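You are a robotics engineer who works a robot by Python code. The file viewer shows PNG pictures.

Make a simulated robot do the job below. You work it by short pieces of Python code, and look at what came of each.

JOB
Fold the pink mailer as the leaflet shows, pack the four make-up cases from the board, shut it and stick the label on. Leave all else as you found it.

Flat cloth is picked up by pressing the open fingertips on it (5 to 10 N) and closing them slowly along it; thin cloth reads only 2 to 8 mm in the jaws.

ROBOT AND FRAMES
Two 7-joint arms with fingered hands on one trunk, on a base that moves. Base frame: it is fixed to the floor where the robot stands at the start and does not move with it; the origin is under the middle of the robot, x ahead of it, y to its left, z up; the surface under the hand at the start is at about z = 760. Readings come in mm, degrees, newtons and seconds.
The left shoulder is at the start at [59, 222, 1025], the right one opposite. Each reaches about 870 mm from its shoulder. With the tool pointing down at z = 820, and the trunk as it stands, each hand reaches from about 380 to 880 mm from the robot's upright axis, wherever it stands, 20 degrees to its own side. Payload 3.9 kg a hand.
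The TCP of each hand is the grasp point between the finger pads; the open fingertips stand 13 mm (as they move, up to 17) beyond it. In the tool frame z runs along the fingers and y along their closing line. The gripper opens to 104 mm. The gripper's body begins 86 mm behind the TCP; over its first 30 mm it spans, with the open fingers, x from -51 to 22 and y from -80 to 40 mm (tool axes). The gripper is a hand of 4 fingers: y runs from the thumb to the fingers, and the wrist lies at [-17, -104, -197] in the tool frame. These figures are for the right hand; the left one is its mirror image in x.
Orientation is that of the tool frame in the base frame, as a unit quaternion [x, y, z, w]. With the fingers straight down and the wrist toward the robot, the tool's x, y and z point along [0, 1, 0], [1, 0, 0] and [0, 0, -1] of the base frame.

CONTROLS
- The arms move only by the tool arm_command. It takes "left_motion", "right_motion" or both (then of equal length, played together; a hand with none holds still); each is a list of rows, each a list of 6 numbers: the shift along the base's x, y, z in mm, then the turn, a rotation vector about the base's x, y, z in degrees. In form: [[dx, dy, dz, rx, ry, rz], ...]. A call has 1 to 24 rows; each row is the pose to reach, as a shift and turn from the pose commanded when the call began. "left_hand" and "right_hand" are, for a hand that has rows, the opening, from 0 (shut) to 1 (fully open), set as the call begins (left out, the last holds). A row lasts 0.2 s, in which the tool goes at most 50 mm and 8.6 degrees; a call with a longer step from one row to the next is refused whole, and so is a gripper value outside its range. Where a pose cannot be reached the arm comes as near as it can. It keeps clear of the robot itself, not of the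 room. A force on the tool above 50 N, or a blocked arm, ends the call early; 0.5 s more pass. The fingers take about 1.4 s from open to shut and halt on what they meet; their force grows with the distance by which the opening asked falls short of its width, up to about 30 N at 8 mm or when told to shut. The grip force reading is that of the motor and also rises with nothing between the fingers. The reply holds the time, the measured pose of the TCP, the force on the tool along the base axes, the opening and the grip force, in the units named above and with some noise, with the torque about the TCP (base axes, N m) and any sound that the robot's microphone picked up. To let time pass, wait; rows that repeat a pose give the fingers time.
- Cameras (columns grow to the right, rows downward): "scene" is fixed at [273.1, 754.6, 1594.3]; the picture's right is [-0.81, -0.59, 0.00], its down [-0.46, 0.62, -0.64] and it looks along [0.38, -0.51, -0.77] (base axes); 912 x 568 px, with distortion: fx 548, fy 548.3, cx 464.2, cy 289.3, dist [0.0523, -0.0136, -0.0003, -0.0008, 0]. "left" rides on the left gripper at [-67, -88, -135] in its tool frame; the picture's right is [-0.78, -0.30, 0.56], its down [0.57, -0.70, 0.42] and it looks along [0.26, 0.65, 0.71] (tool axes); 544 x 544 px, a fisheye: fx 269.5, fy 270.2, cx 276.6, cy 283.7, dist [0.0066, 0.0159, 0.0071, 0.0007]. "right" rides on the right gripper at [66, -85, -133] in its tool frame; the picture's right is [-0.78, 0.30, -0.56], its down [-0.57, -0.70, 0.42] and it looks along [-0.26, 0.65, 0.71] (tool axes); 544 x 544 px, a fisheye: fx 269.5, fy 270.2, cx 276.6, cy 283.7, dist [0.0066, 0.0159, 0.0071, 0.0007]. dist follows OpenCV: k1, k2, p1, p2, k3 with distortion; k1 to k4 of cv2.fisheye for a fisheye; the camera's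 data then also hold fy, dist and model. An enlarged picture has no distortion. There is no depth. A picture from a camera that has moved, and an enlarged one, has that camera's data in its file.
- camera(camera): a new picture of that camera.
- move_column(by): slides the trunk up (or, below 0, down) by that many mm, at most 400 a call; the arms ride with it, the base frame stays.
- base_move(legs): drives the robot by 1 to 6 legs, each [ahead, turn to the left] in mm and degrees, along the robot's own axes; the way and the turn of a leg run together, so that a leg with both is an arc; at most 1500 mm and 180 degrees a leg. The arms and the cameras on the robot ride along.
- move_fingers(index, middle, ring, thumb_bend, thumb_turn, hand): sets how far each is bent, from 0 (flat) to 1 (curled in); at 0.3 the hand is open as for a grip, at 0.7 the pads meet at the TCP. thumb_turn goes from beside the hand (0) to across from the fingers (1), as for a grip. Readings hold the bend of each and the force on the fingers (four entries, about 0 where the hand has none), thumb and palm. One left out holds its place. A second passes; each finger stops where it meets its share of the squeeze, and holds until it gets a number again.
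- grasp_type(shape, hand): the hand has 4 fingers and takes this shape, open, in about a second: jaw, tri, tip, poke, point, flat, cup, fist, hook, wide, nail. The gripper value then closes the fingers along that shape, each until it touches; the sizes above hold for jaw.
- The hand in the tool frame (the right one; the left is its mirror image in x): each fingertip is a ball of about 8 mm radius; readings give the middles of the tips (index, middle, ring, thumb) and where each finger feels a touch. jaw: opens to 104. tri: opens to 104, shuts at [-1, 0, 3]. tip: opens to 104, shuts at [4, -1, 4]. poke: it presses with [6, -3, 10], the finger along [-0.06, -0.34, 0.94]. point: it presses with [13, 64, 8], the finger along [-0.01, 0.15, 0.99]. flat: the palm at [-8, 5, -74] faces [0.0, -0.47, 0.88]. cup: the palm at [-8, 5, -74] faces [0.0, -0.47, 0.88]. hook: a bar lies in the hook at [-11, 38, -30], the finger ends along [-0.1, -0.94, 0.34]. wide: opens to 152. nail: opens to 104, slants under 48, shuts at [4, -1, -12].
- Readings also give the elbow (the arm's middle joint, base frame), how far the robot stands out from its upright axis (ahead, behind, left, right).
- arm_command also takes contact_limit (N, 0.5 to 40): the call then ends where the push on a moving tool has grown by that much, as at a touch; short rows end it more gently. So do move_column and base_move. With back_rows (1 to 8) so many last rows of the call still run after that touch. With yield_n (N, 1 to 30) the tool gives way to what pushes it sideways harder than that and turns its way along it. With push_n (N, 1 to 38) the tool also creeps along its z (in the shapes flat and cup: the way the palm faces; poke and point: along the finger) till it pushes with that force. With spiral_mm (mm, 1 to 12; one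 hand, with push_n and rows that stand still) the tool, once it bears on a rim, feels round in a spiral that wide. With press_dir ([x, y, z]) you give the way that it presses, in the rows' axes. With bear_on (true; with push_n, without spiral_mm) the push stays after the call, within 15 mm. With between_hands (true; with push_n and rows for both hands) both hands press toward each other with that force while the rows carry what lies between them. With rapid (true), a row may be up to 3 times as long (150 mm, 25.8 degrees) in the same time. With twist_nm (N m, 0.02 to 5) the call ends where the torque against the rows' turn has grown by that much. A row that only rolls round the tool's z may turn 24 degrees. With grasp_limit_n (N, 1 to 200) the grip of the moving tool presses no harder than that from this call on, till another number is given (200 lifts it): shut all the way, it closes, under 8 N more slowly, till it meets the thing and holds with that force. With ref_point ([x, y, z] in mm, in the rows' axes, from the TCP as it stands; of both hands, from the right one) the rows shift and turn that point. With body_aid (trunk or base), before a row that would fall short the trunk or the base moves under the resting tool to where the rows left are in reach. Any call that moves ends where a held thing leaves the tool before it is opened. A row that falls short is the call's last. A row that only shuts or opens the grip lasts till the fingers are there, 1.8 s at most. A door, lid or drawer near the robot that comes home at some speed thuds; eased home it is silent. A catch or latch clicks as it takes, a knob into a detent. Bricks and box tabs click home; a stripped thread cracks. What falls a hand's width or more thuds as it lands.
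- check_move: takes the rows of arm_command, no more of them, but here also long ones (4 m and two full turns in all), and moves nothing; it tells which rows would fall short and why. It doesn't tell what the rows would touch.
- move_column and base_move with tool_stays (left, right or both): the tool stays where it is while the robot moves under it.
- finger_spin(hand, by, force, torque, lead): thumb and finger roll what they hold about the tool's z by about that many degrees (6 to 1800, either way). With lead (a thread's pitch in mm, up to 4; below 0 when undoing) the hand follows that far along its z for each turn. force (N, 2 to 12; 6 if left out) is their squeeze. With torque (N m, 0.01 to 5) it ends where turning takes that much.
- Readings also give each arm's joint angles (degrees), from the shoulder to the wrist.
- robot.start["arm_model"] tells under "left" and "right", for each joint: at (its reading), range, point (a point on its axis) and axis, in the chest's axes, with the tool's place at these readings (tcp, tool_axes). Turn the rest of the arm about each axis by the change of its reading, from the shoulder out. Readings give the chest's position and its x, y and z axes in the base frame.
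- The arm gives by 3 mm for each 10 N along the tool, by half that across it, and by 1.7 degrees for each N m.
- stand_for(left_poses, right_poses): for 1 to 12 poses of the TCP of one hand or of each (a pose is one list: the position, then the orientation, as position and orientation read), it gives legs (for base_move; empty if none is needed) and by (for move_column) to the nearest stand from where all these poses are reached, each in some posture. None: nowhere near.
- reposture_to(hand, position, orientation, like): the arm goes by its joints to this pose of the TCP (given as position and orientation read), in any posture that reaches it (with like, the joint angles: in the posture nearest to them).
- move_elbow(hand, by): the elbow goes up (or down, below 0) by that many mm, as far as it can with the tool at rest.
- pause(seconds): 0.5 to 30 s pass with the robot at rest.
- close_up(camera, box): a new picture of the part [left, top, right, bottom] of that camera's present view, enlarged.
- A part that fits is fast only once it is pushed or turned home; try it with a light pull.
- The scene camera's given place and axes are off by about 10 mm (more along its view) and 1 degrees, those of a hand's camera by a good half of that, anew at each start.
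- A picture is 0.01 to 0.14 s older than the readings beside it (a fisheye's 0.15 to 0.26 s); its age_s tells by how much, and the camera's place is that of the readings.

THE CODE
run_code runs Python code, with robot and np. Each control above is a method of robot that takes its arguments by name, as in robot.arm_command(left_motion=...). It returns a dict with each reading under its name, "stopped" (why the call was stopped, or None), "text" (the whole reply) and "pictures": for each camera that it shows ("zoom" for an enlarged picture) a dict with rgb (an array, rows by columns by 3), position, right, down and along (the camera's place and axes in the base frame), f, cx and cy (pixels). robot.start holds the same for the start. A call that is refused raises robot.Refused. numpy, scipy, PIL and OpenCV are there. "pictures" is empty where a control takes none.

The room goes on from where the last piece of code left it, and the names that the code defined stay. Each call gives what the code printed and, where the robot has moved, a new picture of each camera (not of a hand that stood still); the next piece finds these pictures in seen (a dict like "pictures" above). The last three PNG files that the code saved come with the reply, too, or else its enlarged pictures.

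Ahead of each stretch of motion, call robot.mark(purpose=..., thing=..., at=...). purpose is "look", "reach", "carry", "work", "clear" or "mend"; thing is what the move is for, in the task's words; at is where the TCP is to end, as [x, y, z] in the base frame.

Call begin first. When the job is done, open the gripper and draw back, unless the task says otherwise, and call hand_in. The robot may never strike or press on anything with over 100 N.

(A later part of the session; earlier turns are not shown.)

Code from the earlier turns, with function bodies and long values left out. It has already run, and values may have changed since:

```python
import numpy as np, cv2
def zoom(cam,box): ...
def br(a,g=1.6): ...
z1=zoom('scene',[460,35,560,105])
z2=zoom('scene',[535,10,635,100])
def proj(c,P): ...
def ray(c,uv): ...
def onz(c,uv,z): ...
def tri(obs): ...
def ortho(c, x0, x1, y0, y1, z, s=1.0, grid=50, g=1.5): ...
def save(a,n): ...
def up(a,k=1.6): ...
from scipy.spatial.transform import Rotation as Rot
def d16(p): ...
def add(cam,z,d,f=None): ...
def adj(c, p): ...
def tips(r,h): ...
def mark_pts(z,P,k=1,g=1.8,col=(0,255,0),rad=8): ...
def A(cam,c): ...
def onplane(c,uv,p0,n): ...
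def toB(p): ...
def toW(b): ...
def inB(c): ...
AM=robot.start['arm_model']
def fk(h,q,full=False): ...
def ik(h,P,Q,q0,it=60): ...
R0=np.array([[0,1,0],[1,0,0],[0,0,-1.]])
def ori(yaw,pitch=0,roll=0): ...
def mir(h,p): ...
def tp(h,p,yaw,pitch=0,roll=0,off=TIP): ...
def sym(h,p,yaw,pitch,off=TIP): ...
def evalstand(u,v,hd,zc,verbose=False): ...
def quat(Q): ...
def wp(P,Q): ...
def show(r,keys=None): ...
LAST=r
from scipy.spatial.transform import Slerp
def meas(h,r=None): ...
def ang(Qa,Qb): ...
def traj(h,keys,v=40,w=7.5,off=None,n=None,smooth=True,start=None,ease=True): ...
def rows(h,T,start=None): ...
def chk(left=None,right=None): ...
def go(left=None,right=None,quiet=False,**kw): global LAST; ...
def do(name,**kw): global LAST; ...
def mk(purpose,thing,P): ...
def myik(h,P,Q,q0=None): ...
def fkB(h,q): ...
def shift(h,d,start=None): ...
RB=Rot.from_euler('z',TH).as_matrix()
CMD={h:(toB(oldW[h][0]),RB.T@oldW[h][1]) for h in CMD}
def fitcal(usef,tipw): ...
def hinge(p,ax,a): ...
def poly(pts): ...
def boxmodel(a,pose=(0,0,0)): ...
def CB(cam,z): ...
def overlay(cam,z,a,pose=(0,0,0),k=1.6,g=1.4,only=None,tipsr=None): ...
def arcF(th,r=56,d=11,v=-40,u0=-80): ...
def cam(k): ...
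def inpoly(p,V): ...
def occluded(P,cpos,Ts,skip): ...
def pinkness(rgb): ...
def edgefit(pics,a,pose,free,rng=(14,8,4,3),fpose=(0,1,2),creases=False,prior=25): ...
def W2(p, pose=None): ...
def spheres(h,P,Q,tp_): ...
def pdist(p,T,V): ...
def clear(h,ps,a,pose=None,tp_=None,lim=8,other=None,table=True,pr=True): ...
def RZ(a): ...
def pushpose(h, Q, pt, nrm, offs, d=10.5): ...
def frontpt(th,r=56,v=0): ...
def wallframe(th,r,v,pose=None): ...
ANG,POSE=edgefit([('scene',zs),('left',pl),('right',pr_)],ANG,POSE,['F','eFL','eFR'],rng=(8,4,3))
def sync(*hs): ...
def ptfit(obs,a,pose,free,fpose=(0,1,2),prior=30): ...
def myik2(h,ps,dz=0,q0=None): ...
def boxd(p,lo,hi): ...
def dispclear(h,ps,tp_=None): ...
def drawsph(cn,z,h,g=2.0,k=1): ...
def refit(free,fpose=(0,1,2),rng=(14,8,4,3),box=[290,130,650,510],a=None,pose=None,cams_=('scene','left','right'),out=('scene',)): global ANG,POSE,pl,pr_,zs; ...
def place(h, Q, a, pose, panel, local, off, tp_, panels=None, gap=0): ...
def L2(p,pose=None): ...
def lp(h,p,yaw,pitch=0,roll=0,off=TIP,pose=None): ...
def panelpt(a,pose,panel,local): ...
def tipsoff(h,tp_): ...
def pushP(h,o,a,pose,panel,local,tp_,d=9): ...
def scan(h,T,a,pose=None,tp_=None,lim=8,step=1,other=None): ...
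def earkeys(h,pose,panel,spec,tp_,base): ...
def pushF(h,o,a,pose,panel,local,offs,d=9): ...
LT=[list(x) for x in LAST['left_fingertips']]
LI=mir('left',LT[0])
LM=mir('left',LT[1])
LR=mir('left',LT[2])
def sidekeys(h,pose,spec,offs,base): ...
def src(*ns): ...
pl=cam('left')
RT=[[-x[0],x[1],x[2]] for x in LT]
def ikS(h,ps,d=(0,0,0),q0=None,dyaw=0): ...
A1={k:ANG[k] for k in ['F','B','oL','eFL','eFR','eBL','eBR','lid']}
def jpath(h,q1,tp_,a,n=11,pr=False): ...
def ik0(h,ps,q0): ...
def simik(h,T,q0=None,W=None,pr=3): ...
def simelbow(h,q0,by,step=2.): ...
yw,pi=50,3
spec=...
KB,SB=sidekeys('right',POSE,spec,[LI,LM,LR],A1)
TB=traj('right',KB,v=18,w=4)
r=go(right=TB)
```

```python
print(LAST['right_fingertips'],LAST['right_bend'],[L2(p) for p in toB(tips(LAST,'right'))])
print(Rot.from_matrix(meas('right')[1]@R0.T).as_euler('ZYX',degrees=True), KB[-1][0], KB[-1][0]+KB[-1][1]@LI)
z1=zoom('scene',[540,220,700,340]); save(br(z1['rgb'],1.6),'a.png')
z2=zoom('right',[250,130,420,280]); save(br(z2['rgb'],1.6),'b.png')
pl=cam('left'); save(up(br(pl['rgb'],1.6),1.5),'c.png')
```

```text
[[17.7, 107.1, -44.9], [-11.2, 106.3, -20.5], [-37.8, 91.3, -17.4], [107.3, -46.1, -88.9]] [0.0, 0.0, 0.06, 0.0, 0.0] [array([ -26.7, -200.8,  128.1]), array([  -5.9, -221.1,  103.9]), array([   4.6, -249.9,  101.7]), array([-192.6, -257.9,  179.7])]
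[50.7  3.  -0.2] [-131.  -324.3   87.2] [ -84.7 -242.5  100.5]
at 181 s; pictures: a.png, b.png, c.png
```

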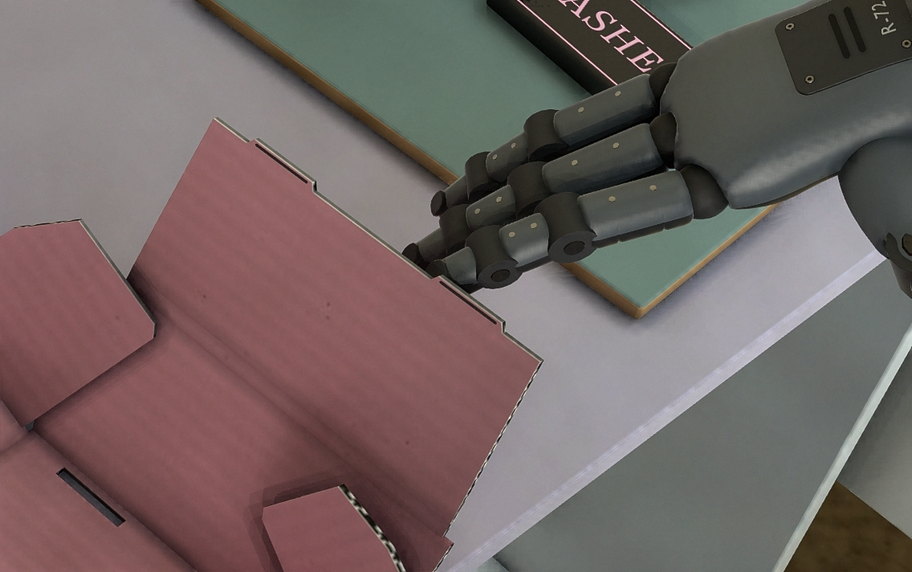

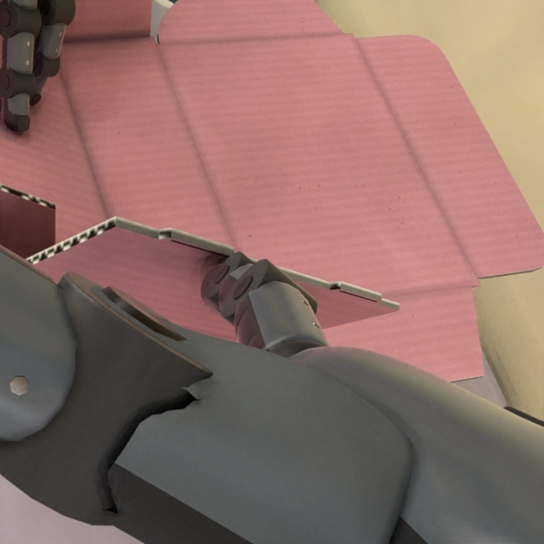

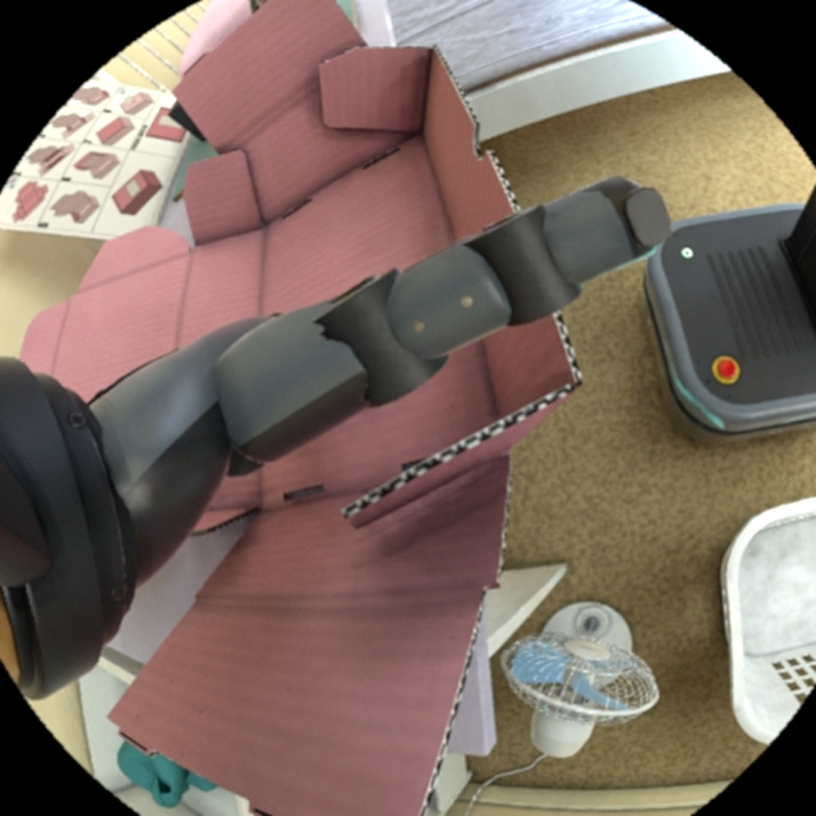

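```python
mk('reach','right inner wall of the mailer',W2([-10,-200,130]))
r=do('grasp_type',hand='right',shape='jaw')
r=do('move_elbow',hand='right',by=-120); show(r); sync('right'); print(r['right_fingertips'])
refit(['F','B','oL','oR','eFR','eBR','eFL'],a=dict(oR=62,mR=0,iR=0,eBR=65,eFR=78),rng=(12,6,4,3),box=[290,130,690,530],out=('scene','right'))
```

```text
left tcpB [-79.6 101.1  13.2] idx [-60.4   5.7   7.1] F [-2.   3.2 17.2] w 164.9 ff [4.1, 7.8, 5.5, 0.0, 0.0, 0.1] q [20, 64, -49, 101, 70, -51, -31]
right tcpB [-129.3 -323.    88.6] idx [-101.6 -269.8   82.6] F [-0.6  0.8 -0.4] w 104.1 ff [0.0, 0.1, 0.0, 0.1, 0.0, 0.0] q [39, 68, -73, 120, 51, -36, 13]
t 183.9 stopped None chest [-70.0, 344.6, 1263.0] []
[[12.2, 58.9, 3.0], [-10.1, 60.1, 4.1], [-35.3, 60.7, -0.4], [-0.8, -59.8, 1.1]]
fit n 816 med 0.63 pose [-49.5 -25.7   0.8] {'F': (np.float64(60.3), 0.2), 'B': (np.float64(28.5), 0.0), 'oL': (np.float64(49.2), 0.1), 'oR': (np.float64(55.9), 0.1), 'eFR': (np.float64(76.5), 0.4), 'eBR': (np.float64(61.3), 0.4), 'eFL': (np.float64(70.4), 0.5)}
at 184 s; pictures: scene, right, a.png, b.png
```

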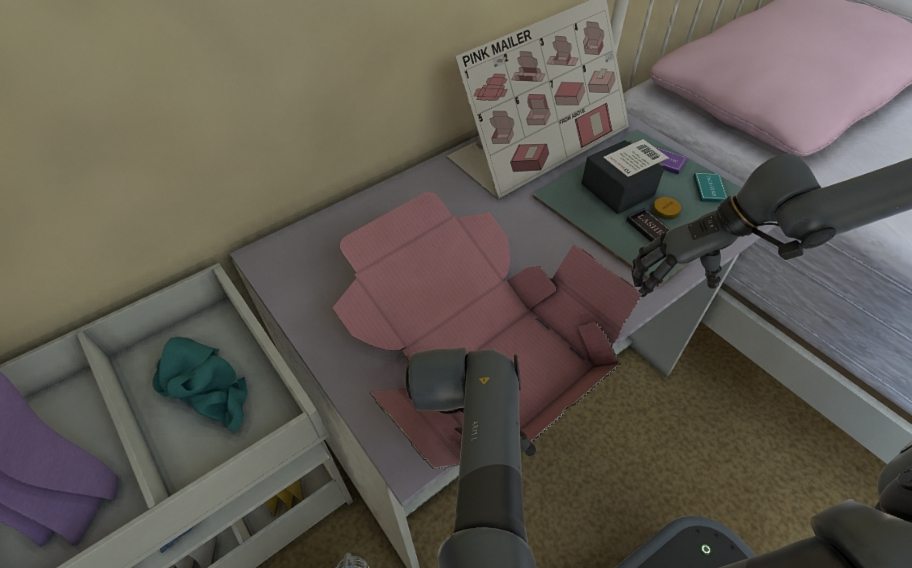

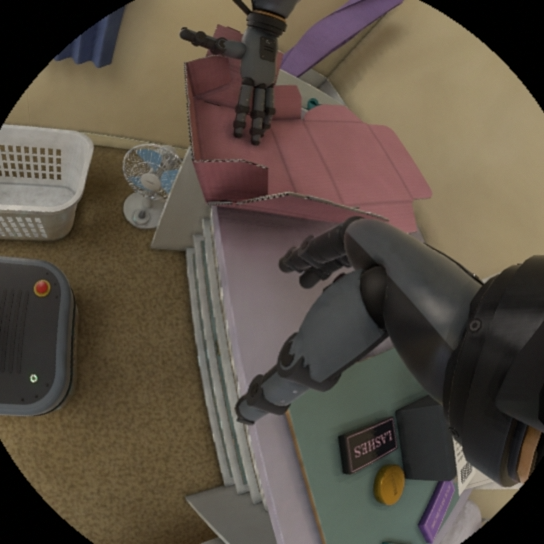

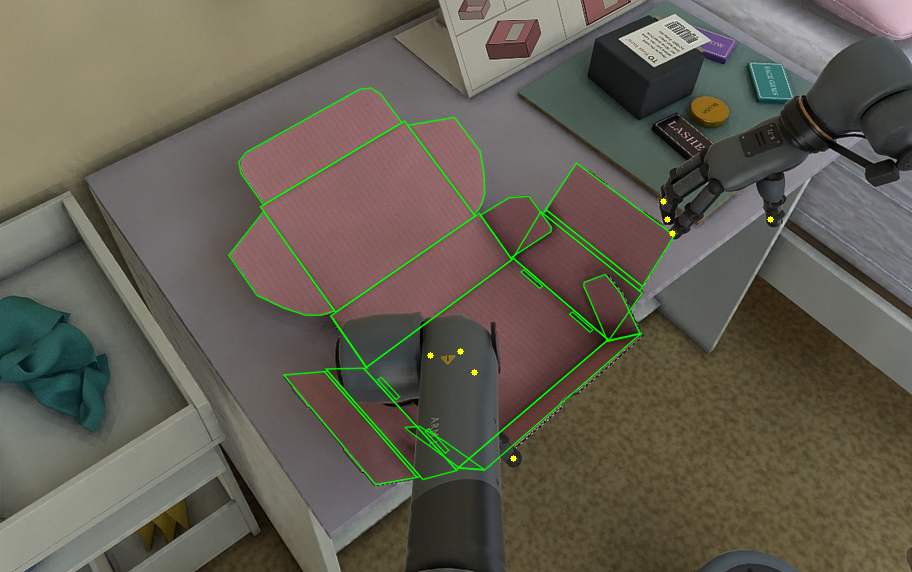

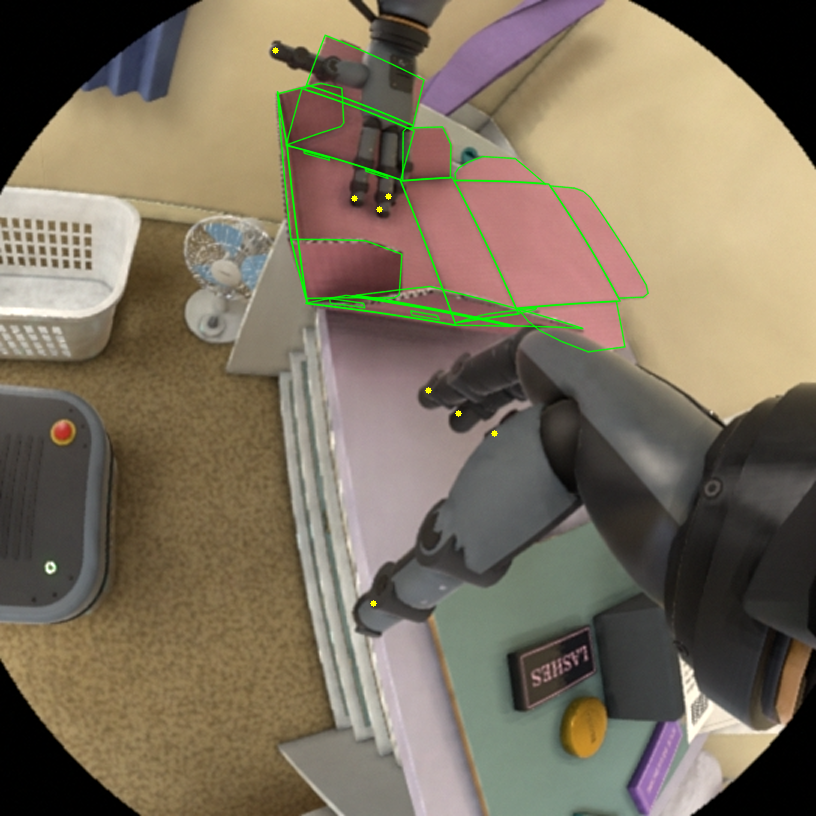

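```python
A2={k:ANG[k] for k in ['F','B','oL','oR','eFL','eFR','eBL','eBR','lid']}; print(A2,POSE)
JT=[[12.2,58.9,3.0],[-10.1,60.1,4.1],[-35.3,60.7,-0.4],[-0.8,-59.8,1.1]]; JM=np.array(JT[1])
def earpose(panel,a,aa,hh,alpha,pose=None,dr=0,h='left'):
    pose=pose or POSE; e_=-1 if 'F' in panel else 1; s=1 if panel[-1]=='L' else -1
    T=boxmodel(a,pose)[1][panel]; P=(T@np.array([e_*(80+hh),s*(120+aa),-0.5,1.]))[:3]; y=T[:3,2]
    d=RZ(pose[2])@np.array([np.sin(np.radians(alpha)),0,-np.cos(np.radians(alpha))]); z=d-y*(d@y); z/=np.linalg.norm(z)
    Q=np.stack([np.cross(y,z),y,z],1)
    H=W2([e_*80,L2(P,pose)[1],0],pose); rr=(P-H)/np.linalg.norm(P-H)
    return P+rr*dr-Q@mir(h,[4,-1,4]),Q
TIPO=[[-9,28,5],[11,5,-25],[35,5,-30],[0,-28,3]]; TIPC=[[-6,9,5],[11,5,-25],[35,5,-30],[-3,-9,3]]
SPE=[(28.5,75,8,0),(38,82,12,-2),(50,90,17,-2),(62,96,21,-2),(74,100,25,-2),(85,103,28,-1.5),(92,105,30,-1)]
KE=[earpose('eBL',dict(A2,B=b,eBL=e),52,36,al,dr=dr) for b,e,al,dr in SPE]
q=LAST['left_joint angles']
for (b,e,al,dr),ps in zip(SPE,KE):
    q,er,m=myik('left',*ps,q0=q); print(L2(ps[0]),np.round(q).astype(int).tolist(),round(er),round(m),end=''); clear('left',ps,dict(A2,B=b,eBL=e),tp_=TIPC if b>30 else TIPO,lim=14)
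def rollpose(h,th,phi,r,pitch,pose=None,u=0,off=JM,d=10,yaw=90):
    pose=pose or POSE; s=1 if h=='left' else -1; t=np.radians(th); f=np.radians(th+phi)
    y=-74*np.cos(t)-r*np.cos(f)-d*np.sin(f); z=74*np.sin(t)+r*np.sin(f)-d*np.cos(f)
    return lp(h,(u,s*(123-y),z),-s*yaw,pitch,0,off=off,pose=pose)
SPR=[(58,0,62,-22,72),(75,0,62,-20,84),(90,0,64,-18,90),(90,30,64,-12,90),(90,60,60,-5,90),(90,90,55,0,90),(90,130,52,0,90),(90,165,48,0,90)]
KRo=[rollpose('right',th,ph,r_,pi,yaw=yw) for th,ph,r_,pi,yw in SPR]
for (th,ph,r_,pi,yw),ps in zip(SPR,KRo):
    print(th,ph,L2(ps[0]),end=''); clear('right',ps,dict(A2,B=92 if th>80 else 28,oR=th,mR=min(ph,90),iR=max(ph-90,0),eBR=90,eFR=90),tp_=JT,lim=14)
o=simik('right',traj('right',KRo,v=20),pr=3)
```

```text
{'F': 60.33991242468685, 'B': 28.4648927470445, 'oL': 49.23023023114943, 'oR': 55.89945168017852, 'eFL': 70.44581341948118, 'eFR': 76.54566488476398, 'eBL': 75.20047776763313, 'eBR': 61.31661580103077, 'lid': -2.929078595799188} [-49.509569082836705, -25.675698272064267, 0.8209127655147439]
[ 91.  133.1  65.5] [36, 41, -20, 49, 99, -83, -104] 0 32   mtip-eBL:-2 th8-oL:7 th7-iL:8 mdp-eBL:9 th8-mL:10
[ 79.8 126.5  65.1] [25, 45, -20, 71, 94, -72, -93] 0 43   mtip-eBL:-2 th10-eBL:-2 itip-eBL:1 idp-eBL:3 imp-eBL:9 mdp-eBL:9 rtip-eBL:13
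[ 66.5 119.   63.6] [17, 50, -23, 87, 84, -60, -81] 0 55   th10-eBL:-2 mtip-eBL:-2 itip-eBL:1 idp-eBL:3 imp-eBL:9 mdp-eBL:9 rtip-eBL:12
[ 54.6 113.5  58.9] [12, 53, -26, 96, 75, -50, -70] 0 48   th10-eBL:-2 mtip-eBL:-2 itip-eBL:1 idp-eBL:4 imp-eBL:8 mdp-eBL:9 rtip-eBL:11
[ 44.1 110.1  51.9] [8, 55, -28, 102, 66, -42, -62] 0 42   th10-eBL:-2 mtip-eBL:-2 itip-eBL:1 idp-eBL:4 imp-eBL:8 mdp-eBL:10 rtip-eBL:10
[ 35.7 107.6  44.2] [4, 55, -30, 104, 60, -35, -56] 0 40   mtip-eBL:-2 th10-eBL:-2 itip-eBL:1 idp-eBL:4 rtip-eBL:8 imp-eBL:8 mdp-eBL:10 rdp-eBL:13
[ 31.1 106.   38.6] [2, 56, -32, 105, 55, -30, -52] 0 39   mtip-eBL:-3 th10-eBL:-2 itip-eBL:1 idp-eBL:4 rtip-eBL:7 imp-eBL:9 mdp-eBL:9 rdip-lid:12 rdip-B:12
58 0 [ -27.3 -254.9   91.3]   itip-iR:-5 mdp-iR:-4 idp-iR:-4 mtip-iR:-0 rdp-iR:4 rtip-iR:5 imp-iR:10 mmp-iR:12
75 0 [ -16.1 -224.4  112.1]   itip-iR:-1 mdp-iR:-1 mtip-iR:-0 rtip-iR:2 idp-iR:4 rdp-iR:4
90 0 [ -10.1 -191.4  123.3]   mtip-iR:0 rtip-iR:1 itip-iR:1 mdp-iR:2 rdp-iR:5 idp-iR:9
90 30 [ -10.1 -159.3  125.9]   mtip-iR:0 itip-iR:2 rtip-iR:3 mdp-iR:7 rdp-iR:11 idp-iR:12
90 60 [ -10.1 -136.3  111.5]   mtip-iR:0 itip-iR:2 rtip-iR:4 mdp-iR:11 idp-iR:14
90 90 [ -10.1 -128.1   88.1]   mtip-iR:0 itip-iR:2 rtip-iR:5 mdp-iR:13 idp-iR:13
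90 130 [ -10.1 -136.8   52.3]   mtip-iR:-4 itip-iR:-4 rtip-iR:0 idp-iR:2 mdp-iR:7 rdp-iR:8
90 165 [ -10.1 -161.    34.3]   imp-iR:-10 idip-iR:-10 itip-iR:-7 ipip-mR:-7 mtip-iR:-6 ipip-iR:-6 rtip-iR:-4 ipip-oR:-4 imp-mR:-3
    2 [46, 65, -75, 110, 91, -22, -30] e0
    5 [41, 53, -58, 93, 119, -42, -70] e0
    8 [51, 44, -62, 88, 116, -51, -68] e0
    11 [61, 37, -74, 88, 100, -46, -48] e0
    14 [59, 31, -78, 80, 97, -45, -50] e0
    16 [57, 32, -78, 79, 98, -45, -54] e0
at 184 s; pictures: none, as the robot has not moved
```

```python
sync()
Ka=[rollpose('right',54,0,66,-18,yaw=68,d=20),rollpose('right',60,0,64,-22,yaw=77,d=13),rollpose('right',74,0,62,-20,yaw=86)]
TR=traj('right',Ka,v=16,w=5); scan('right',TR[:6],A2,tp_=JT,lim=4); simik('right',TR,pr=4)
TL=traj('left',[shift('left',(0,0,50)),(W2([-5,130,135]),ori(-78,10,0))],v=28,w=4); scan('left',TL,A2,tp_=LT,lim=10)
print(len(TR),len(TL))
mk('reach','rear-left ear of the mailer; right side wall',KE[0][0])
r=go(left=TL,right=TR); sync('left')
r=do('grasp_type',hand='left',shape='tip'); print(r['left_fingertips']); show(r)
```

```text
3 [46, 66, -76, 110, 87, -21, -26] e0
    7 [38, 54, -57, 93, 120, -41, -72] e0
    10 [45, 48, -58, 88, 120, -50, -74] e0
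0 mtip-base:7 mtip-table:9
11 6
OFF left 11.4 3.8
left tcpB [-63.1 106.6 126.1] idx [-60.2   9.8 125.7] F [-0.8 -0.3 -0.7] w 164.9 ff [0.0, 0.0, 0.1, 0.0, 0.0, 0.0] q [25, 73, -39, 108, 89, -63, -43]
right tcpB [ -61.3 -254.4  109.7] idx [ -70.4 -197.4  127. ] F [-0.3 -0.6  0.4] w 104.1 ff [0.1, 0.1, 0.1, 0.0, 0.0, 0.1] q [44, 49, -58, 89, 119, -50, -74]
t 187.3 stopped None chest [-67.1, 343.4, 1262.2] ["left joints allow a turn about the tool's z of: [150.0, -140.0]", "right joints allow a turn about the tool's z of: [30.0, -130.0]"]
[[-12.0, 59.2, 3.2], [11.2, -1.3, -43.8], [30.6, -6.8, -50.6], [-7.3, -62.1, 0.3]]
left tcpB [-62.8 106.8 125.7] idx [-63.8  48.6 109.1] F [-0.9  1.   0.2] w 99.1 ff [0.0, 0.1, 0.0, 0.1, 0.0, 0.1] q [25, 73, -39, 108, 89, -63, -43]
right tcpB [ -61.  -254.5  109.6] idx [ -70.1 -197.6  126.9] F [-0.6  0.3  0.8] w 104.1 ff [0.0, 0.0, 0.1, 0.1, 0.0, 0.0] q [45, 49, -58, 89, 119, -50, -74]
t 188.2 stopped None chest [-66.9, 343.5, 1262.2] []
at 188 s; pictures: scene, right, left
```

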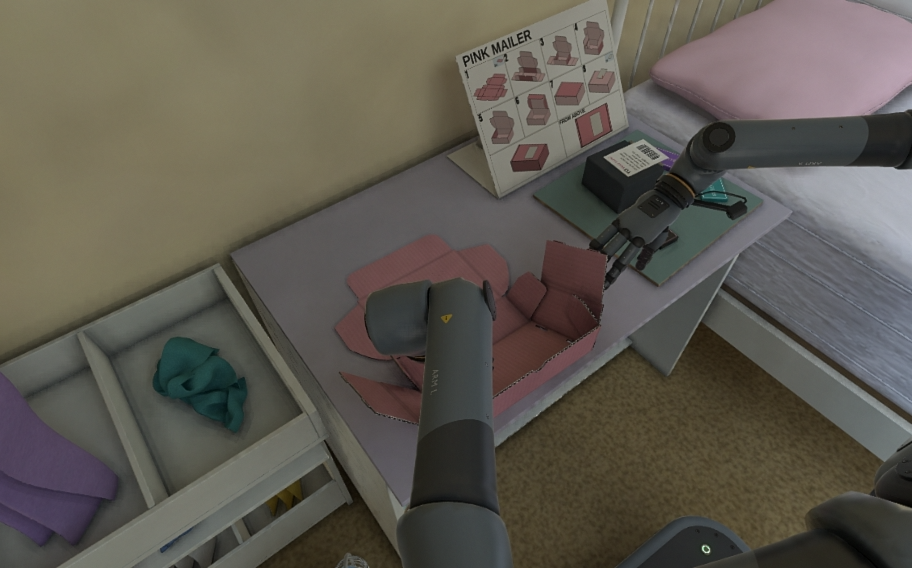

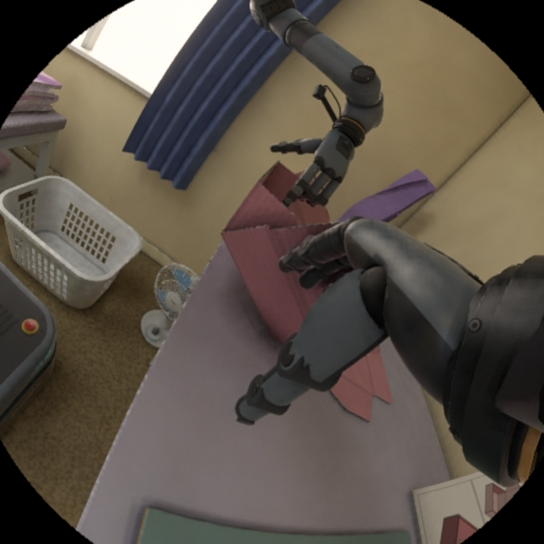

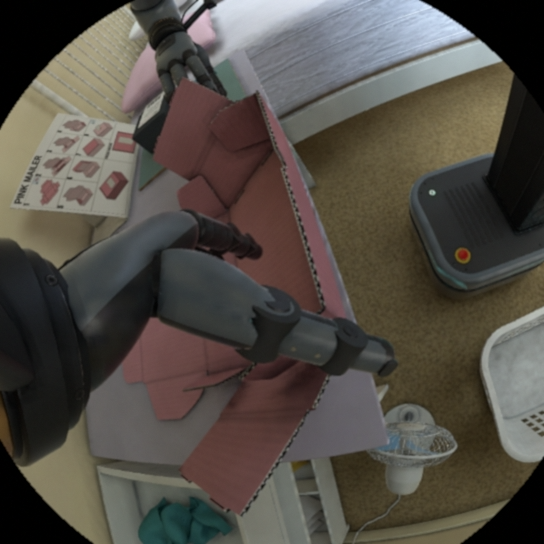

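```python
def tiltpose(p,th):
    H=W2([80,0,0],p); c=H+RZ(p[2])@np.array([-80*np.cos(np.radians(th)),0,80*np.sin(np.radians(th))])
    return [c[0],c[1],p[2],c[2],th,0]
PFLAT=list(POSE)
refit(['F','B','oL','oR','eFR','eBR','eFL','eBL'],a=dict(B=33,lid=0,oR=72),pose=tiltpose(POSE,33),fpose=(0,1,2,3,4),rng=(16,10,6,4,3),box=[290,130,690,530],out=('scene','left','right'))
```

```text
fit n 609 med 0.49 pose [-48.6  -5.7  -3.5  42.4  30.4   0. ] {'F': (np.float64(83.9), 0.6), 'B': (np.float64(30.4), 0.1), 'oL': (np.float64(47.5), 0.1), 'oR': (np.float64(59.9), 0.2), 'eFR': (np.float64(57.7), 0.8), 'eBR': (np.float64(60.7), 0.5), 'eFL': (np.float64(68.4), 0.5), 'eBL': (np.float64(72.8), 0.3)}
at 188 s; pictures: a.png, b.png, c.png
```

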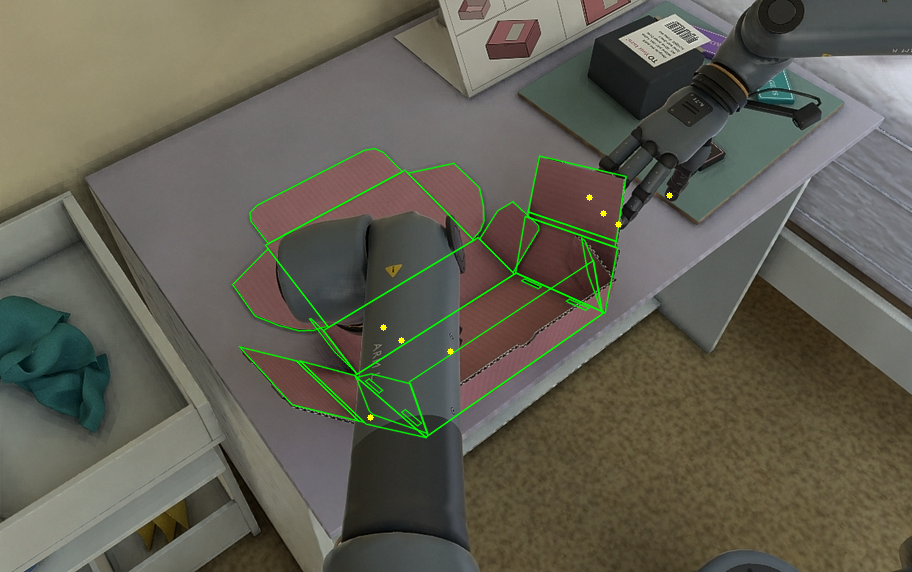

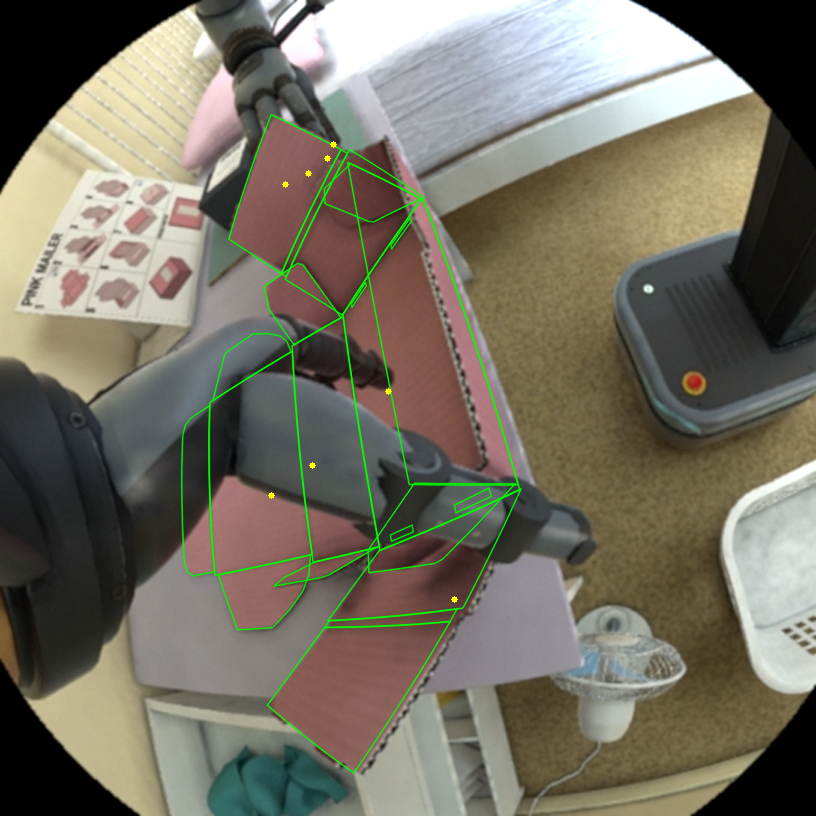

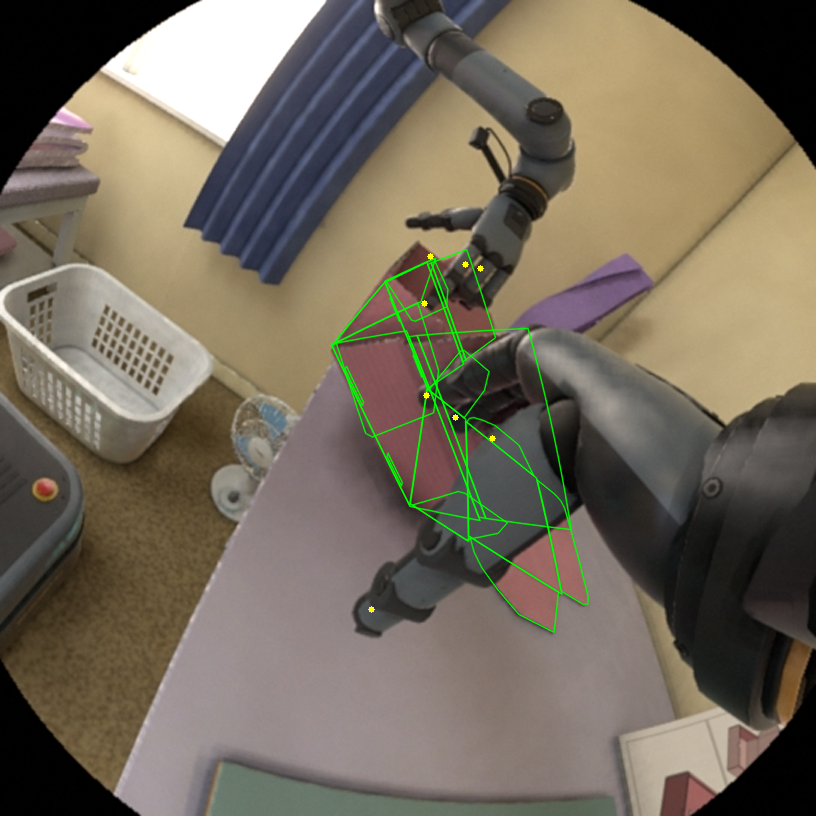

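```python
refit(['F','B','oL','oR','eBR','eBL'],a=dict(F=60,eFR=76,eFL=70),fpose=(0,1,2,3,4),rng=(6,4,3),box=[290,130,690,530],cams_=('scene','left'),out=('scene','left'))
M,_=boxmodel(ANG,POSE); print(M['base'],M['eBL'],M['T'][[2,5]])
```

```text
fit n 530 med 0.42 pose [-49.5  -4.9  -3.7  41.6  29.7   0. ] {'F': (np.float64(60.5), 0.3), 'B': (np.float64(29.7), 0.1), 'oL': (np.float64(48.0), 0.1), 'oR': (np.float64(61.2), 0.2), 'eBR': (np.float64(61.4), 0.5), 'eBL': (np.float64(73.8), 0.3)}
[[-126.8 -123.1   81.2]
 [-110.9  122.3   81.2]
 [  27.8  113.4    2. ]
 [  12.  -132.1    2. ]] [[ 30.3 109.7   1.7]
 [ 31.6 129.5  69.9]
 [ 35.7 130.4  73.7]
 [ 83.1 127.3  73.7]
 [ 95.6 119.5  49.7]
 [ 97.7 105.4   1.7]] [[ 302.5 -129.8    2.2]
 [ 315.6   73.8    2.2]]
at 188 s; pictures: a.png, b.png
```

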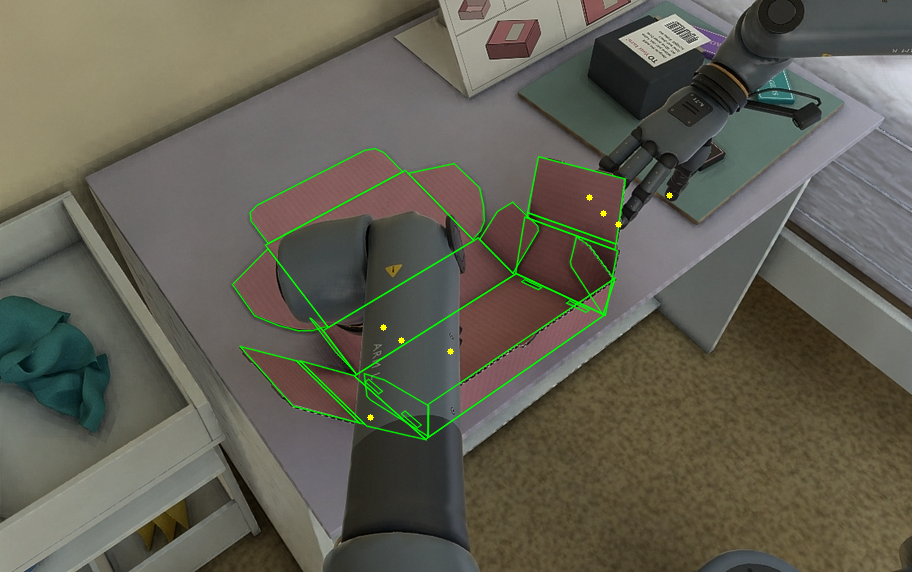

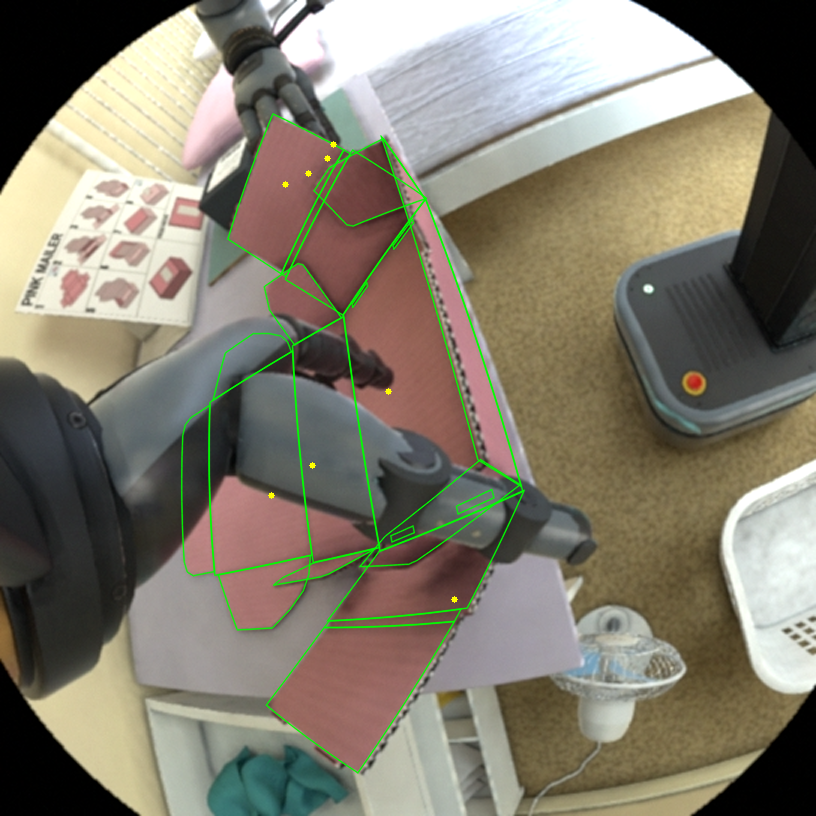

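```python
PT=list(POSE); AT=dict(ANG)
Hc=(M['base'][2]+M['base'][3])/2; PF=list(Hc[:2]-80*np.array([np.cos(np.radians(PT[2])),np.sin(np.radians(PT[2]))]))+[PT[2]]; print(PF)
TIP1=LAST['left_fingertips']; TIPO=[[-9,28,6],TIP1[1],TIP1[2],[-5,-29,4]]; TIPC=[[-5,9,5],TIP1[1],TIP1[2],[-3,-10,3]]
SPE=[(0,74,8,0),(15,75,17,0),(29,78,25,-1),(40,84,28,-2),(52,91,30,-2),(64,97,31,-2),(75,101,32,-2),(85,104,32,-1.5),(92,105,32,-1)]
KE=[earpose('eBL',dict(A2,B=b,eBL=e),54,36,al,dr=dr,pose=PF) for b,e,al,dr in SPE]
q=LAST['left_joint angles']
for (b,e,al,dr),ps in zip(SPE,KE):
    q,er,m=myik('left',*ps,q0=q); print(b,L2(ps[0],PF),np.round(q).astype(int).tolist(),round(er),round(m),end='')
    if b<29: clear('left',ps,dict(AT,eBL=e),tiltpose(PF,29.7-b),tp_=TIPC if b>0 else TIPO,lim=14)
    else: clear('left',ps,dict(A2,B=b,eBL=e),PF,tp_=TIPC,lim=14)
P,Q=KE[0]; KA=[(CMD['left'][0]+[55,4,0],Slerp([0,1],Rot.from_matrix([CMD['left'][1],Q]))(0.5).as_matrix()),(P-Q[:,2]*45,Q)]
TL=traj('left',KA,v=22,w=5); scan('left',TL,AT,PT,tp_=TIP1,lim=12); print(); scan('left',TL+traj('left',[KE[0]],start=KA[-1],v=12),AT,PT,tp_=TIPO,lim=12)
```

```text
[np.float64(-59.9403069756908), np.float64(-4.201189683734704), -3.6957130693407203]
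0 [119.4 135.2  56. ] [54, 33, -12, 13, 90, -87, -120] 10 11   th7-iL:-5 th8-oL:-1 th8-mL:-0 ring-iL:11 mdip-eBL:11 rdip-eBL:14
15 [103.9 134.1  64.3] [170, 147, 73, 2, 88, -115, -172] 1104 0   th10-eBL:-1 itip-eBL:1 idp-eBL:3 th4-iL:10 th7-mL:10 mdip-eBL:11 imp-eBL:12 th7-oL:12 rdip-eBL:13
29 [ 87.7 131.   67.6] [170, 147, 88, 2, 63, -95, -172] 1133 0   th10-eBL:-1 itip-eBL:1 idp-eBL:3 mdp-eBL:9 imp-eBL:11 th7-iL:12 th7-mL:13 rdip-eBL:13 th7-oL:14
40 [ 74.9 125.   67.3] [170, 147, 97, 2, 62, -82, -172] 1139 0   th10-eBL:-1 itip-eBL:1 idp-eBL:3 mdp-eBL:6 imp-eBL:11 mtip-eBL:12 rdip-eBL:13
52 [ 61.7 118.   64.7] [170, 147, 97, 2, 63, -83, -172] 1136 0   th10-eBL:-1 itip-eBL:1 idp-eBL:3 mdp-eBL:6 imp-eBL:10 mtip-eBL:11 rdip-eBL:13
64 [ 50.1 112.3  59.1] [170, 147, 97, 2, 62, -84, -172] 1136 0   th10-eBL:-1 itip-eBL:1 idp-eBL:4 mdp-eBL:7 imp-eBL:9 mtip-eBL:12 rdip-eBL:12
75 [ 40.9 108.7  51.9] [170, 147, 97, 2, 61, -85, -172] 1138 0   th10-eBL:-1 itip-eBL:1 idp-eBL:4 mdp-eBL:8 imp-eBL:8 rdip-eBL:9 mtip-eBL:13
85 [ 33.7 106.2  44.5] [170, 147, 98, 2, 58, -83, -172] 1140 0   th10-eBL:-1 itip-eBL:1 idp-eBL:4 mdp-eBL:7 imp-eBL:9 rdip-eBL:9 mtip-eBL:13
92 [ 29.  105.5  38.6] [170, 147, 99, 2, 56, -81, -172] 1142 0   th10-eBL:-1 itip-eBL:1 idp-eBL:4 mdp-eBL:6 rdip-eBL:7 imp-eBL:9 mtip-eBL:12
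0 th10-mL:2 th10-iL:2 th10-oL:4
1 th10-iL:3 th10-mL:3 th10-oL:7
2 th10-iL:3 th10-mL:6 th10-oL:11
3 th10-iL:4 th10-mL:10
4 th10-iL:4
5 th10-iL:0
6 th10-iL:-6
7 th8-iL:-9
8 th7-iL:-9

0 th10-eFL:-8
1 th10-eFL:-8
2 th8-eFL:-7
3 th8-eFL:9
7 th7-iL:12
8 th7-iL:8
9 th7-iL:6
10 th7-iL:2 th10-mL:8 th10-oL:11
11 th7-iL:-1 th10-mL:4 th10-oL:4
12 th7-iL:-4 th8-mL:-1 th8-oL:1
13 th7-iL:-6 th8-oL:-2 th7-mL:-2 ring-iL:9 mdip-eBL:10
at 188 s; pictures: none, as the robot has not moved
```

```python
TIPO=[[-7,21,6],TIP1[1],TIP1[2],[-4,-22,4]]
for aa,hh,al in[(54,36,16),(58,36,16),(58,30,16),(58,30,22),(60,30,12),(58,40,20)]:
    ps=earpose('eBL',dict(A2,B=0,eBL=74),aa,hh,al,pose=PF); print(aa,hh,al,myik2('left',ps),myik2('left',ps,dz=-50),end=''); clear('left',ps,AT,PT,tp_=TIPO,lim=12)
```

```text
54 36 16 [36, 37, -9, 43, 95, -80, -113] e0 m35 [31, 43, -10, 58, 99, -80, -103] e0 m35   th7-iL:-3 ring-iL:-2 th7-mL:-2 th8-oL:1 mdip-eBL:11 th10-eBL:11
58 36 16 [35, 38, -9, 44, 95, -80, -112] e0 m35 [31, 43, -10, 58, 99, -80, -102] e0 m35   th7-iL:-1 th7-mL:1 ring-iL:1 th8-oL:3 th10-eBL:11
58 30 16 [33, 38, -9, 48, 96, -80, -111] e0 m35 [29, 44, -10, 61, 100, -79, -102] e0 m36   th7-iL:-3 th7-mL:-2 ring-iL:-1 th8-oL:1 th10-eBL:11
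58 30 22 [26, 38, -5, 57, 95, -75, -112] e0 m40 [23, 43, -5, 68, 98, -75, -103] e0 m40   ring-iL:-11 th4-iL:-5 th7-mL:-3 th8-oL:0 th10-eBL:11
60 30 12 [39, 38, -12, 39, 96, -83, -111] e0 m32 [34, 44, -13, 55, 101, -83, -101] e0 m32   th7-iL:-2 th7-mL:1 th8-oL:2 ring-iL:6 th10-eBL:11
58 40 20 [31, 37, -7, 50, 95, -77, -113] e0 m38 [28, 43, -7, 62, 98, -77, -104] e0 m38   ring-iL:-3 th4-iL:-1 th7-mL:2 th8-oL:5 th10-eBL:11
at 188 s; pictures: none, as the robot has not moved
```

```python
def earpose2(panel,a,aa,hh,alpha,de,pose,dr=0):
    P,Q=earpose(panel,a,aa,hh,alpha,pose,dr); b=dict(a); b[panel]+=de; _,Q2=earpose(panel,b,aa,hh,alpha,pose,dr); o=mir('left',[4,-1,4])
    return P+Q@o-Q2@o,Q2
SPE=[(0,76,17,12,0),(15,78,22,10,0),(29,81,27,8,-1),(40,86,29,6,-2),(52,92,30,4,-2),(64,97,31,2,-2),(75,101,32,0,-2),(85,104,32,0,-1.5),(92,105,32,0,-1)]
KE=[earpose2('eBL',dict(A2,B=b,eBL=e),57,36,al,de,PF,dr) for b,e,al,de,dr in SPE]
q=LAST['left_joint angles']
for (b,e,al,de,dr),ps in zip(SPE,KE):
    q,er,m=myik('left',*ps,q0=q); print(b,L2(ps[0],PF),np.round(q).astype(int).tolist(),round(er),round(m),end='')
    if b<29: clear('left',ps,dict(AT,eBL=e if b else 74),tiltpose(PF,29.7-b),tp_=TIPC if b>0 else TIPO,lim=14)
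    else: clear('left',ps,dict(A2,B=b,eBL=e),PF,tp_=TIPC,lim=14)
P,Q=KE[0]; KA=[(CMD['left'][0]+[48,-2,2],Slerp([0,1],Rot.from_matrix([CMD['left'][1],Q]))(0.5).as_matrix()),(P-Q[:,2]*45,Q)]
TL1=traj('left',KA[:1],v=22,w=5); scan('left',TL1,AT,PT,tp_=TIP1,lim=12); print()
TL2=traj('left',KA[1:],start=KA[0],v=16,w=4); scan('left',TL2,AT,PT,tp_=TIPO,lim=12); print(); scan('left',TL2,AT,PT,tp_=TIP1,lim=12)
TL3=traj('left',[KE[0]],start=KA[-1],v=14); print(); scan('left',TL3,AT,PT,tp_=TIPO,lim=12)
o=simik('left',TL1+TL2+TL3+traj('left',KE[1:],start=KE[0],v=10),pr=4)
```

```text
0 [118.7 133.   59.8] [30, 45, -23, 64, 92, -68, -98] 0 47   cam-iL:-10 th10-eBL:8 th7-iL:9 th8-mL:10 th8-oL:11 itip-eBL:14
15 [102.5 131.   67.9] [21, 46, -18, 76, 89, -65, -98] 0 50   th10-eBL:-1 itip-eBL:1 idp-eBL:5
29 [ 85.9 128.   70.6] [14, 48, -15, 86, 86, -60, -97] 0 55   th10-eBL:-1 itip-eBL:1 idp-eBL:5 mdip-eBL:14
40 [ 72.9 122.9  69.6] [9, 50, -16, 93, 82, -55, -92] 0 51   th10-eBL:-1 itip-eBL:1 idp-eBL:4 mdp-eBL:10
52 [ 59.5 116.8  66.4] [6, 53, -20, 99, 76, -48, -84] 0 45   th10-eBL:-1 itip-eBL:1 idp-eBL:4 mdp-eBL:8 imp-eBL:13 mtip-eBL:13
64 [ 47.5 111.9  60.4] [3, 55, -23, 103, 71, -42, -76] 0 41   th10-eBL:-1 itip-eBL:1 idp-eBL:4 mdp-eBL:9 imp-eBL:11 rdip-eBL:13 mtip-eBL:13
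75 [ 38.1 108.1  52.7] [2, 57, -26, 105, 68, -36, -71] 0 39   th10-eBL:-1 itip-eBL:1 idp-eBL:4 mdp-eBL:9 imp-eBL:9 rdip-eBL:10
85 [ 30.8 105.5  44.7] [1, 59, -28, 106, 65, -31, -65] 0 38   th10-eBL:-1 itip-eBL:1 idp-eBL:4 mdp-eBL:8 rdip-eBL:9 imp-eBL:9
92 [ 26.1 104.7  38.5] [1, 61, -31, 106, 66, -27, -63] 0 38   th10-eBL:-1 itip-eBL:1 idp-eBL:4 rdip-eBL:8 mdp-eBL:8 imp-eBL:9 mtip-eBL:13
0 th10-iL:4 th10-mL:4 th10-oL:5
1 th10-iL:7 th10-mL:8 th10-oL:11
2 th10-iL:10
3 th10-iL:12


0 th10-iL:10
1 th10-iL:7
2 th10-iL:5
3 th10-iL:2
4 th10-iL:0
5 th10-iL:-1

1 th10-eBL:6 cam-iL:10
2 cam-iL:0 th10-eBL:5
3 cam-iL:-8 th10-eBL:8 th7-iL:10 th8-mL:11
4 cam-iL:-11 th7-iL:8 th10-eBL:9 th8-mL:9 th8-oL:10
    3 [25, 69, -36, 100, 95, -59, -63] e0
    7 [28, 61, -33, 84, 101, -61, -83] e0
    11 [32, 55, -33, 72, 103, -63, -95] e0
    15 [32, 52, -34, 68, 102, -61, -99] e0
    19 [18, 61, -31, 90, 98, -46, -95] e0
    23 [9, 65, -35, 104, 76, -32, -72] e0
    27 [2, 63, -33, 106, 66, -25, -62] e0
at 188 s; pictures: none, as the robot has not moved
```

```python
for al in(6,10,13):
  for de in(4,8,12):
    ps=earpose2('eBL',dict(A2,B=0,eBL=76),58,37,al,de,PF); print(al,de,myik2('left',ps),end=''); clear('left',ps,AT,PT,tp_=TIPO,lim=12)
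```

```text
6 4 [52, 34, -18, 21, 90, -85, -113] e0 m19   th7-iL:6 th8-oL:8 th8-mL:8 th10-eBL:9
6 8 [45, 38, -25, 38, 94, -81, -103] e0 m34   th7-iL:8 th10-eBL:9 th8-mL:9 th8-oL:10
6 12 [43, 41, -29, 46, 94, -78, -98] e0 m37   th10-eBL:9 th7-iL:11 th8-mL:11 th10-oL:11
10 4 [41, 39, -19, 42, 95, -80, -106] e0 m35   th7-iL:5 th7-mL:8 cam-iL:8 th8-oL:8 th10-eBL:9
10 8 [39, 41, -23, 48, 94, -77, -102] e0 m38   cam-iL:6 th7-iL:8 th10-eBL:9 th8-mL:9 th8-oL:10
10 12 [38, 43, -27, 54, 93, -74, -97] e0 m41   cam-iL:7 th10-eBL:9 th7-iL:10 th8-mL:11 th10-oL:11
13 4 [36, 40, -17, 48, 95, -77, -106] e0 m38   cam-iL:3 th7-iL:5 th7-mL:7 th8-oL:8 th10-eBL:9
13 8 [35, 42, -21, 54, 94, -74, -101] e0 m41   cam-iL:-0 th7-iL:7 th8-mL:9 th10-eBL:9 th8-oL:9
13 12 [34, 44, -25, 59, 93, -71, -98] e0 m44   cam-iL:-0 th10-eBL:9 th7-iL:10 th8-mL:10 th8-oL:11
at 188 s; pictures: none, as the robot has not moved
```

```python
SPE=[(0,76,8,11,0),(15,78,16,10,0),(29,81,24,8,-1),(40,86,28,6,-2),(52,92,30,4,-2),(64,97,31,2,-2),(75,101,32,0,-2),(85,104,32,0,-1.5),(92,105,32,0,-1)]
KE=[earpose2('eBL',dict(A2,B=b,eBL=e),57,36,al,de,PF,dr) for b,e,al,de,dr in SPE]
P,Q=KE[0]; KA=[(CMD['left'][0]+[50,-2,2],Slerp([0,1],Rot.from_matrix([CMD['left'][1],Q]))(0.5).as_matrix()),(P-Q[:,2]*42,Q)]
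TL1=traj('left',KA[:1],v=22,w=5); TL2=traj('left',KA[1:],start=KA[0],v=16,w=4)
mk('reach','rear-left ear of the mailer',KE[0][0])
r=go(left=TL1,quiet=True); r=go(left=TL2,left_hand=0.33); print(r['left_fingertips'])
refit(['B','oL','oR','eBL'],fpose=(0,1,2,3,4),rng=(6,4,3),box=[290,130,690,530],cams_=('scene','left'),out=('scene','left'))
```

```text
left tcpB [ 64.7 123.3 101.1] idx [ 55.2 101.2  97.7] F [-0.1 -0.5  0.3] w 34.0 ff [0.1, 0.0, 0.0, 0.1, 0.0, 0.0] q [40, 51, -34, 60, 103, -74, -92]
right tcpB [ -60.9 -254.7  109.5] idx [ -70.  -197.7  126.8] F [ 0.8 -0.1 -0.6] w 104.1 ff [0.1, 0.1, 0.1, 0.0, 0.1, 0.1] q [45, 49, -58, 89, 119, -50, -74]
t 191.3 stopped None chest [-66.8, 343.4, 1262.2] ["left joints allow a turn about the tool's z of: [30.0, -50.0]"]
[[-8.7, 22.5, 3.4], [11.1, -3.1, -46.3], [30.1, -7.2, -53.1], [-0.2, -27.0, 3.0]]
fit n 493 med 0.47 pose [-47.9  -3.8  -3.9  39.8  29.6   0. ] {'B': (np.float64(29.7), 0.1), 'oL': (np.float64(47.0), 0.1), 'oR': (np.float64(60.8), 0.2), 'eBL': (np.float64(71.1), 0.4)}
at 191 s; pictures: scene, left, a.png, b.png
```

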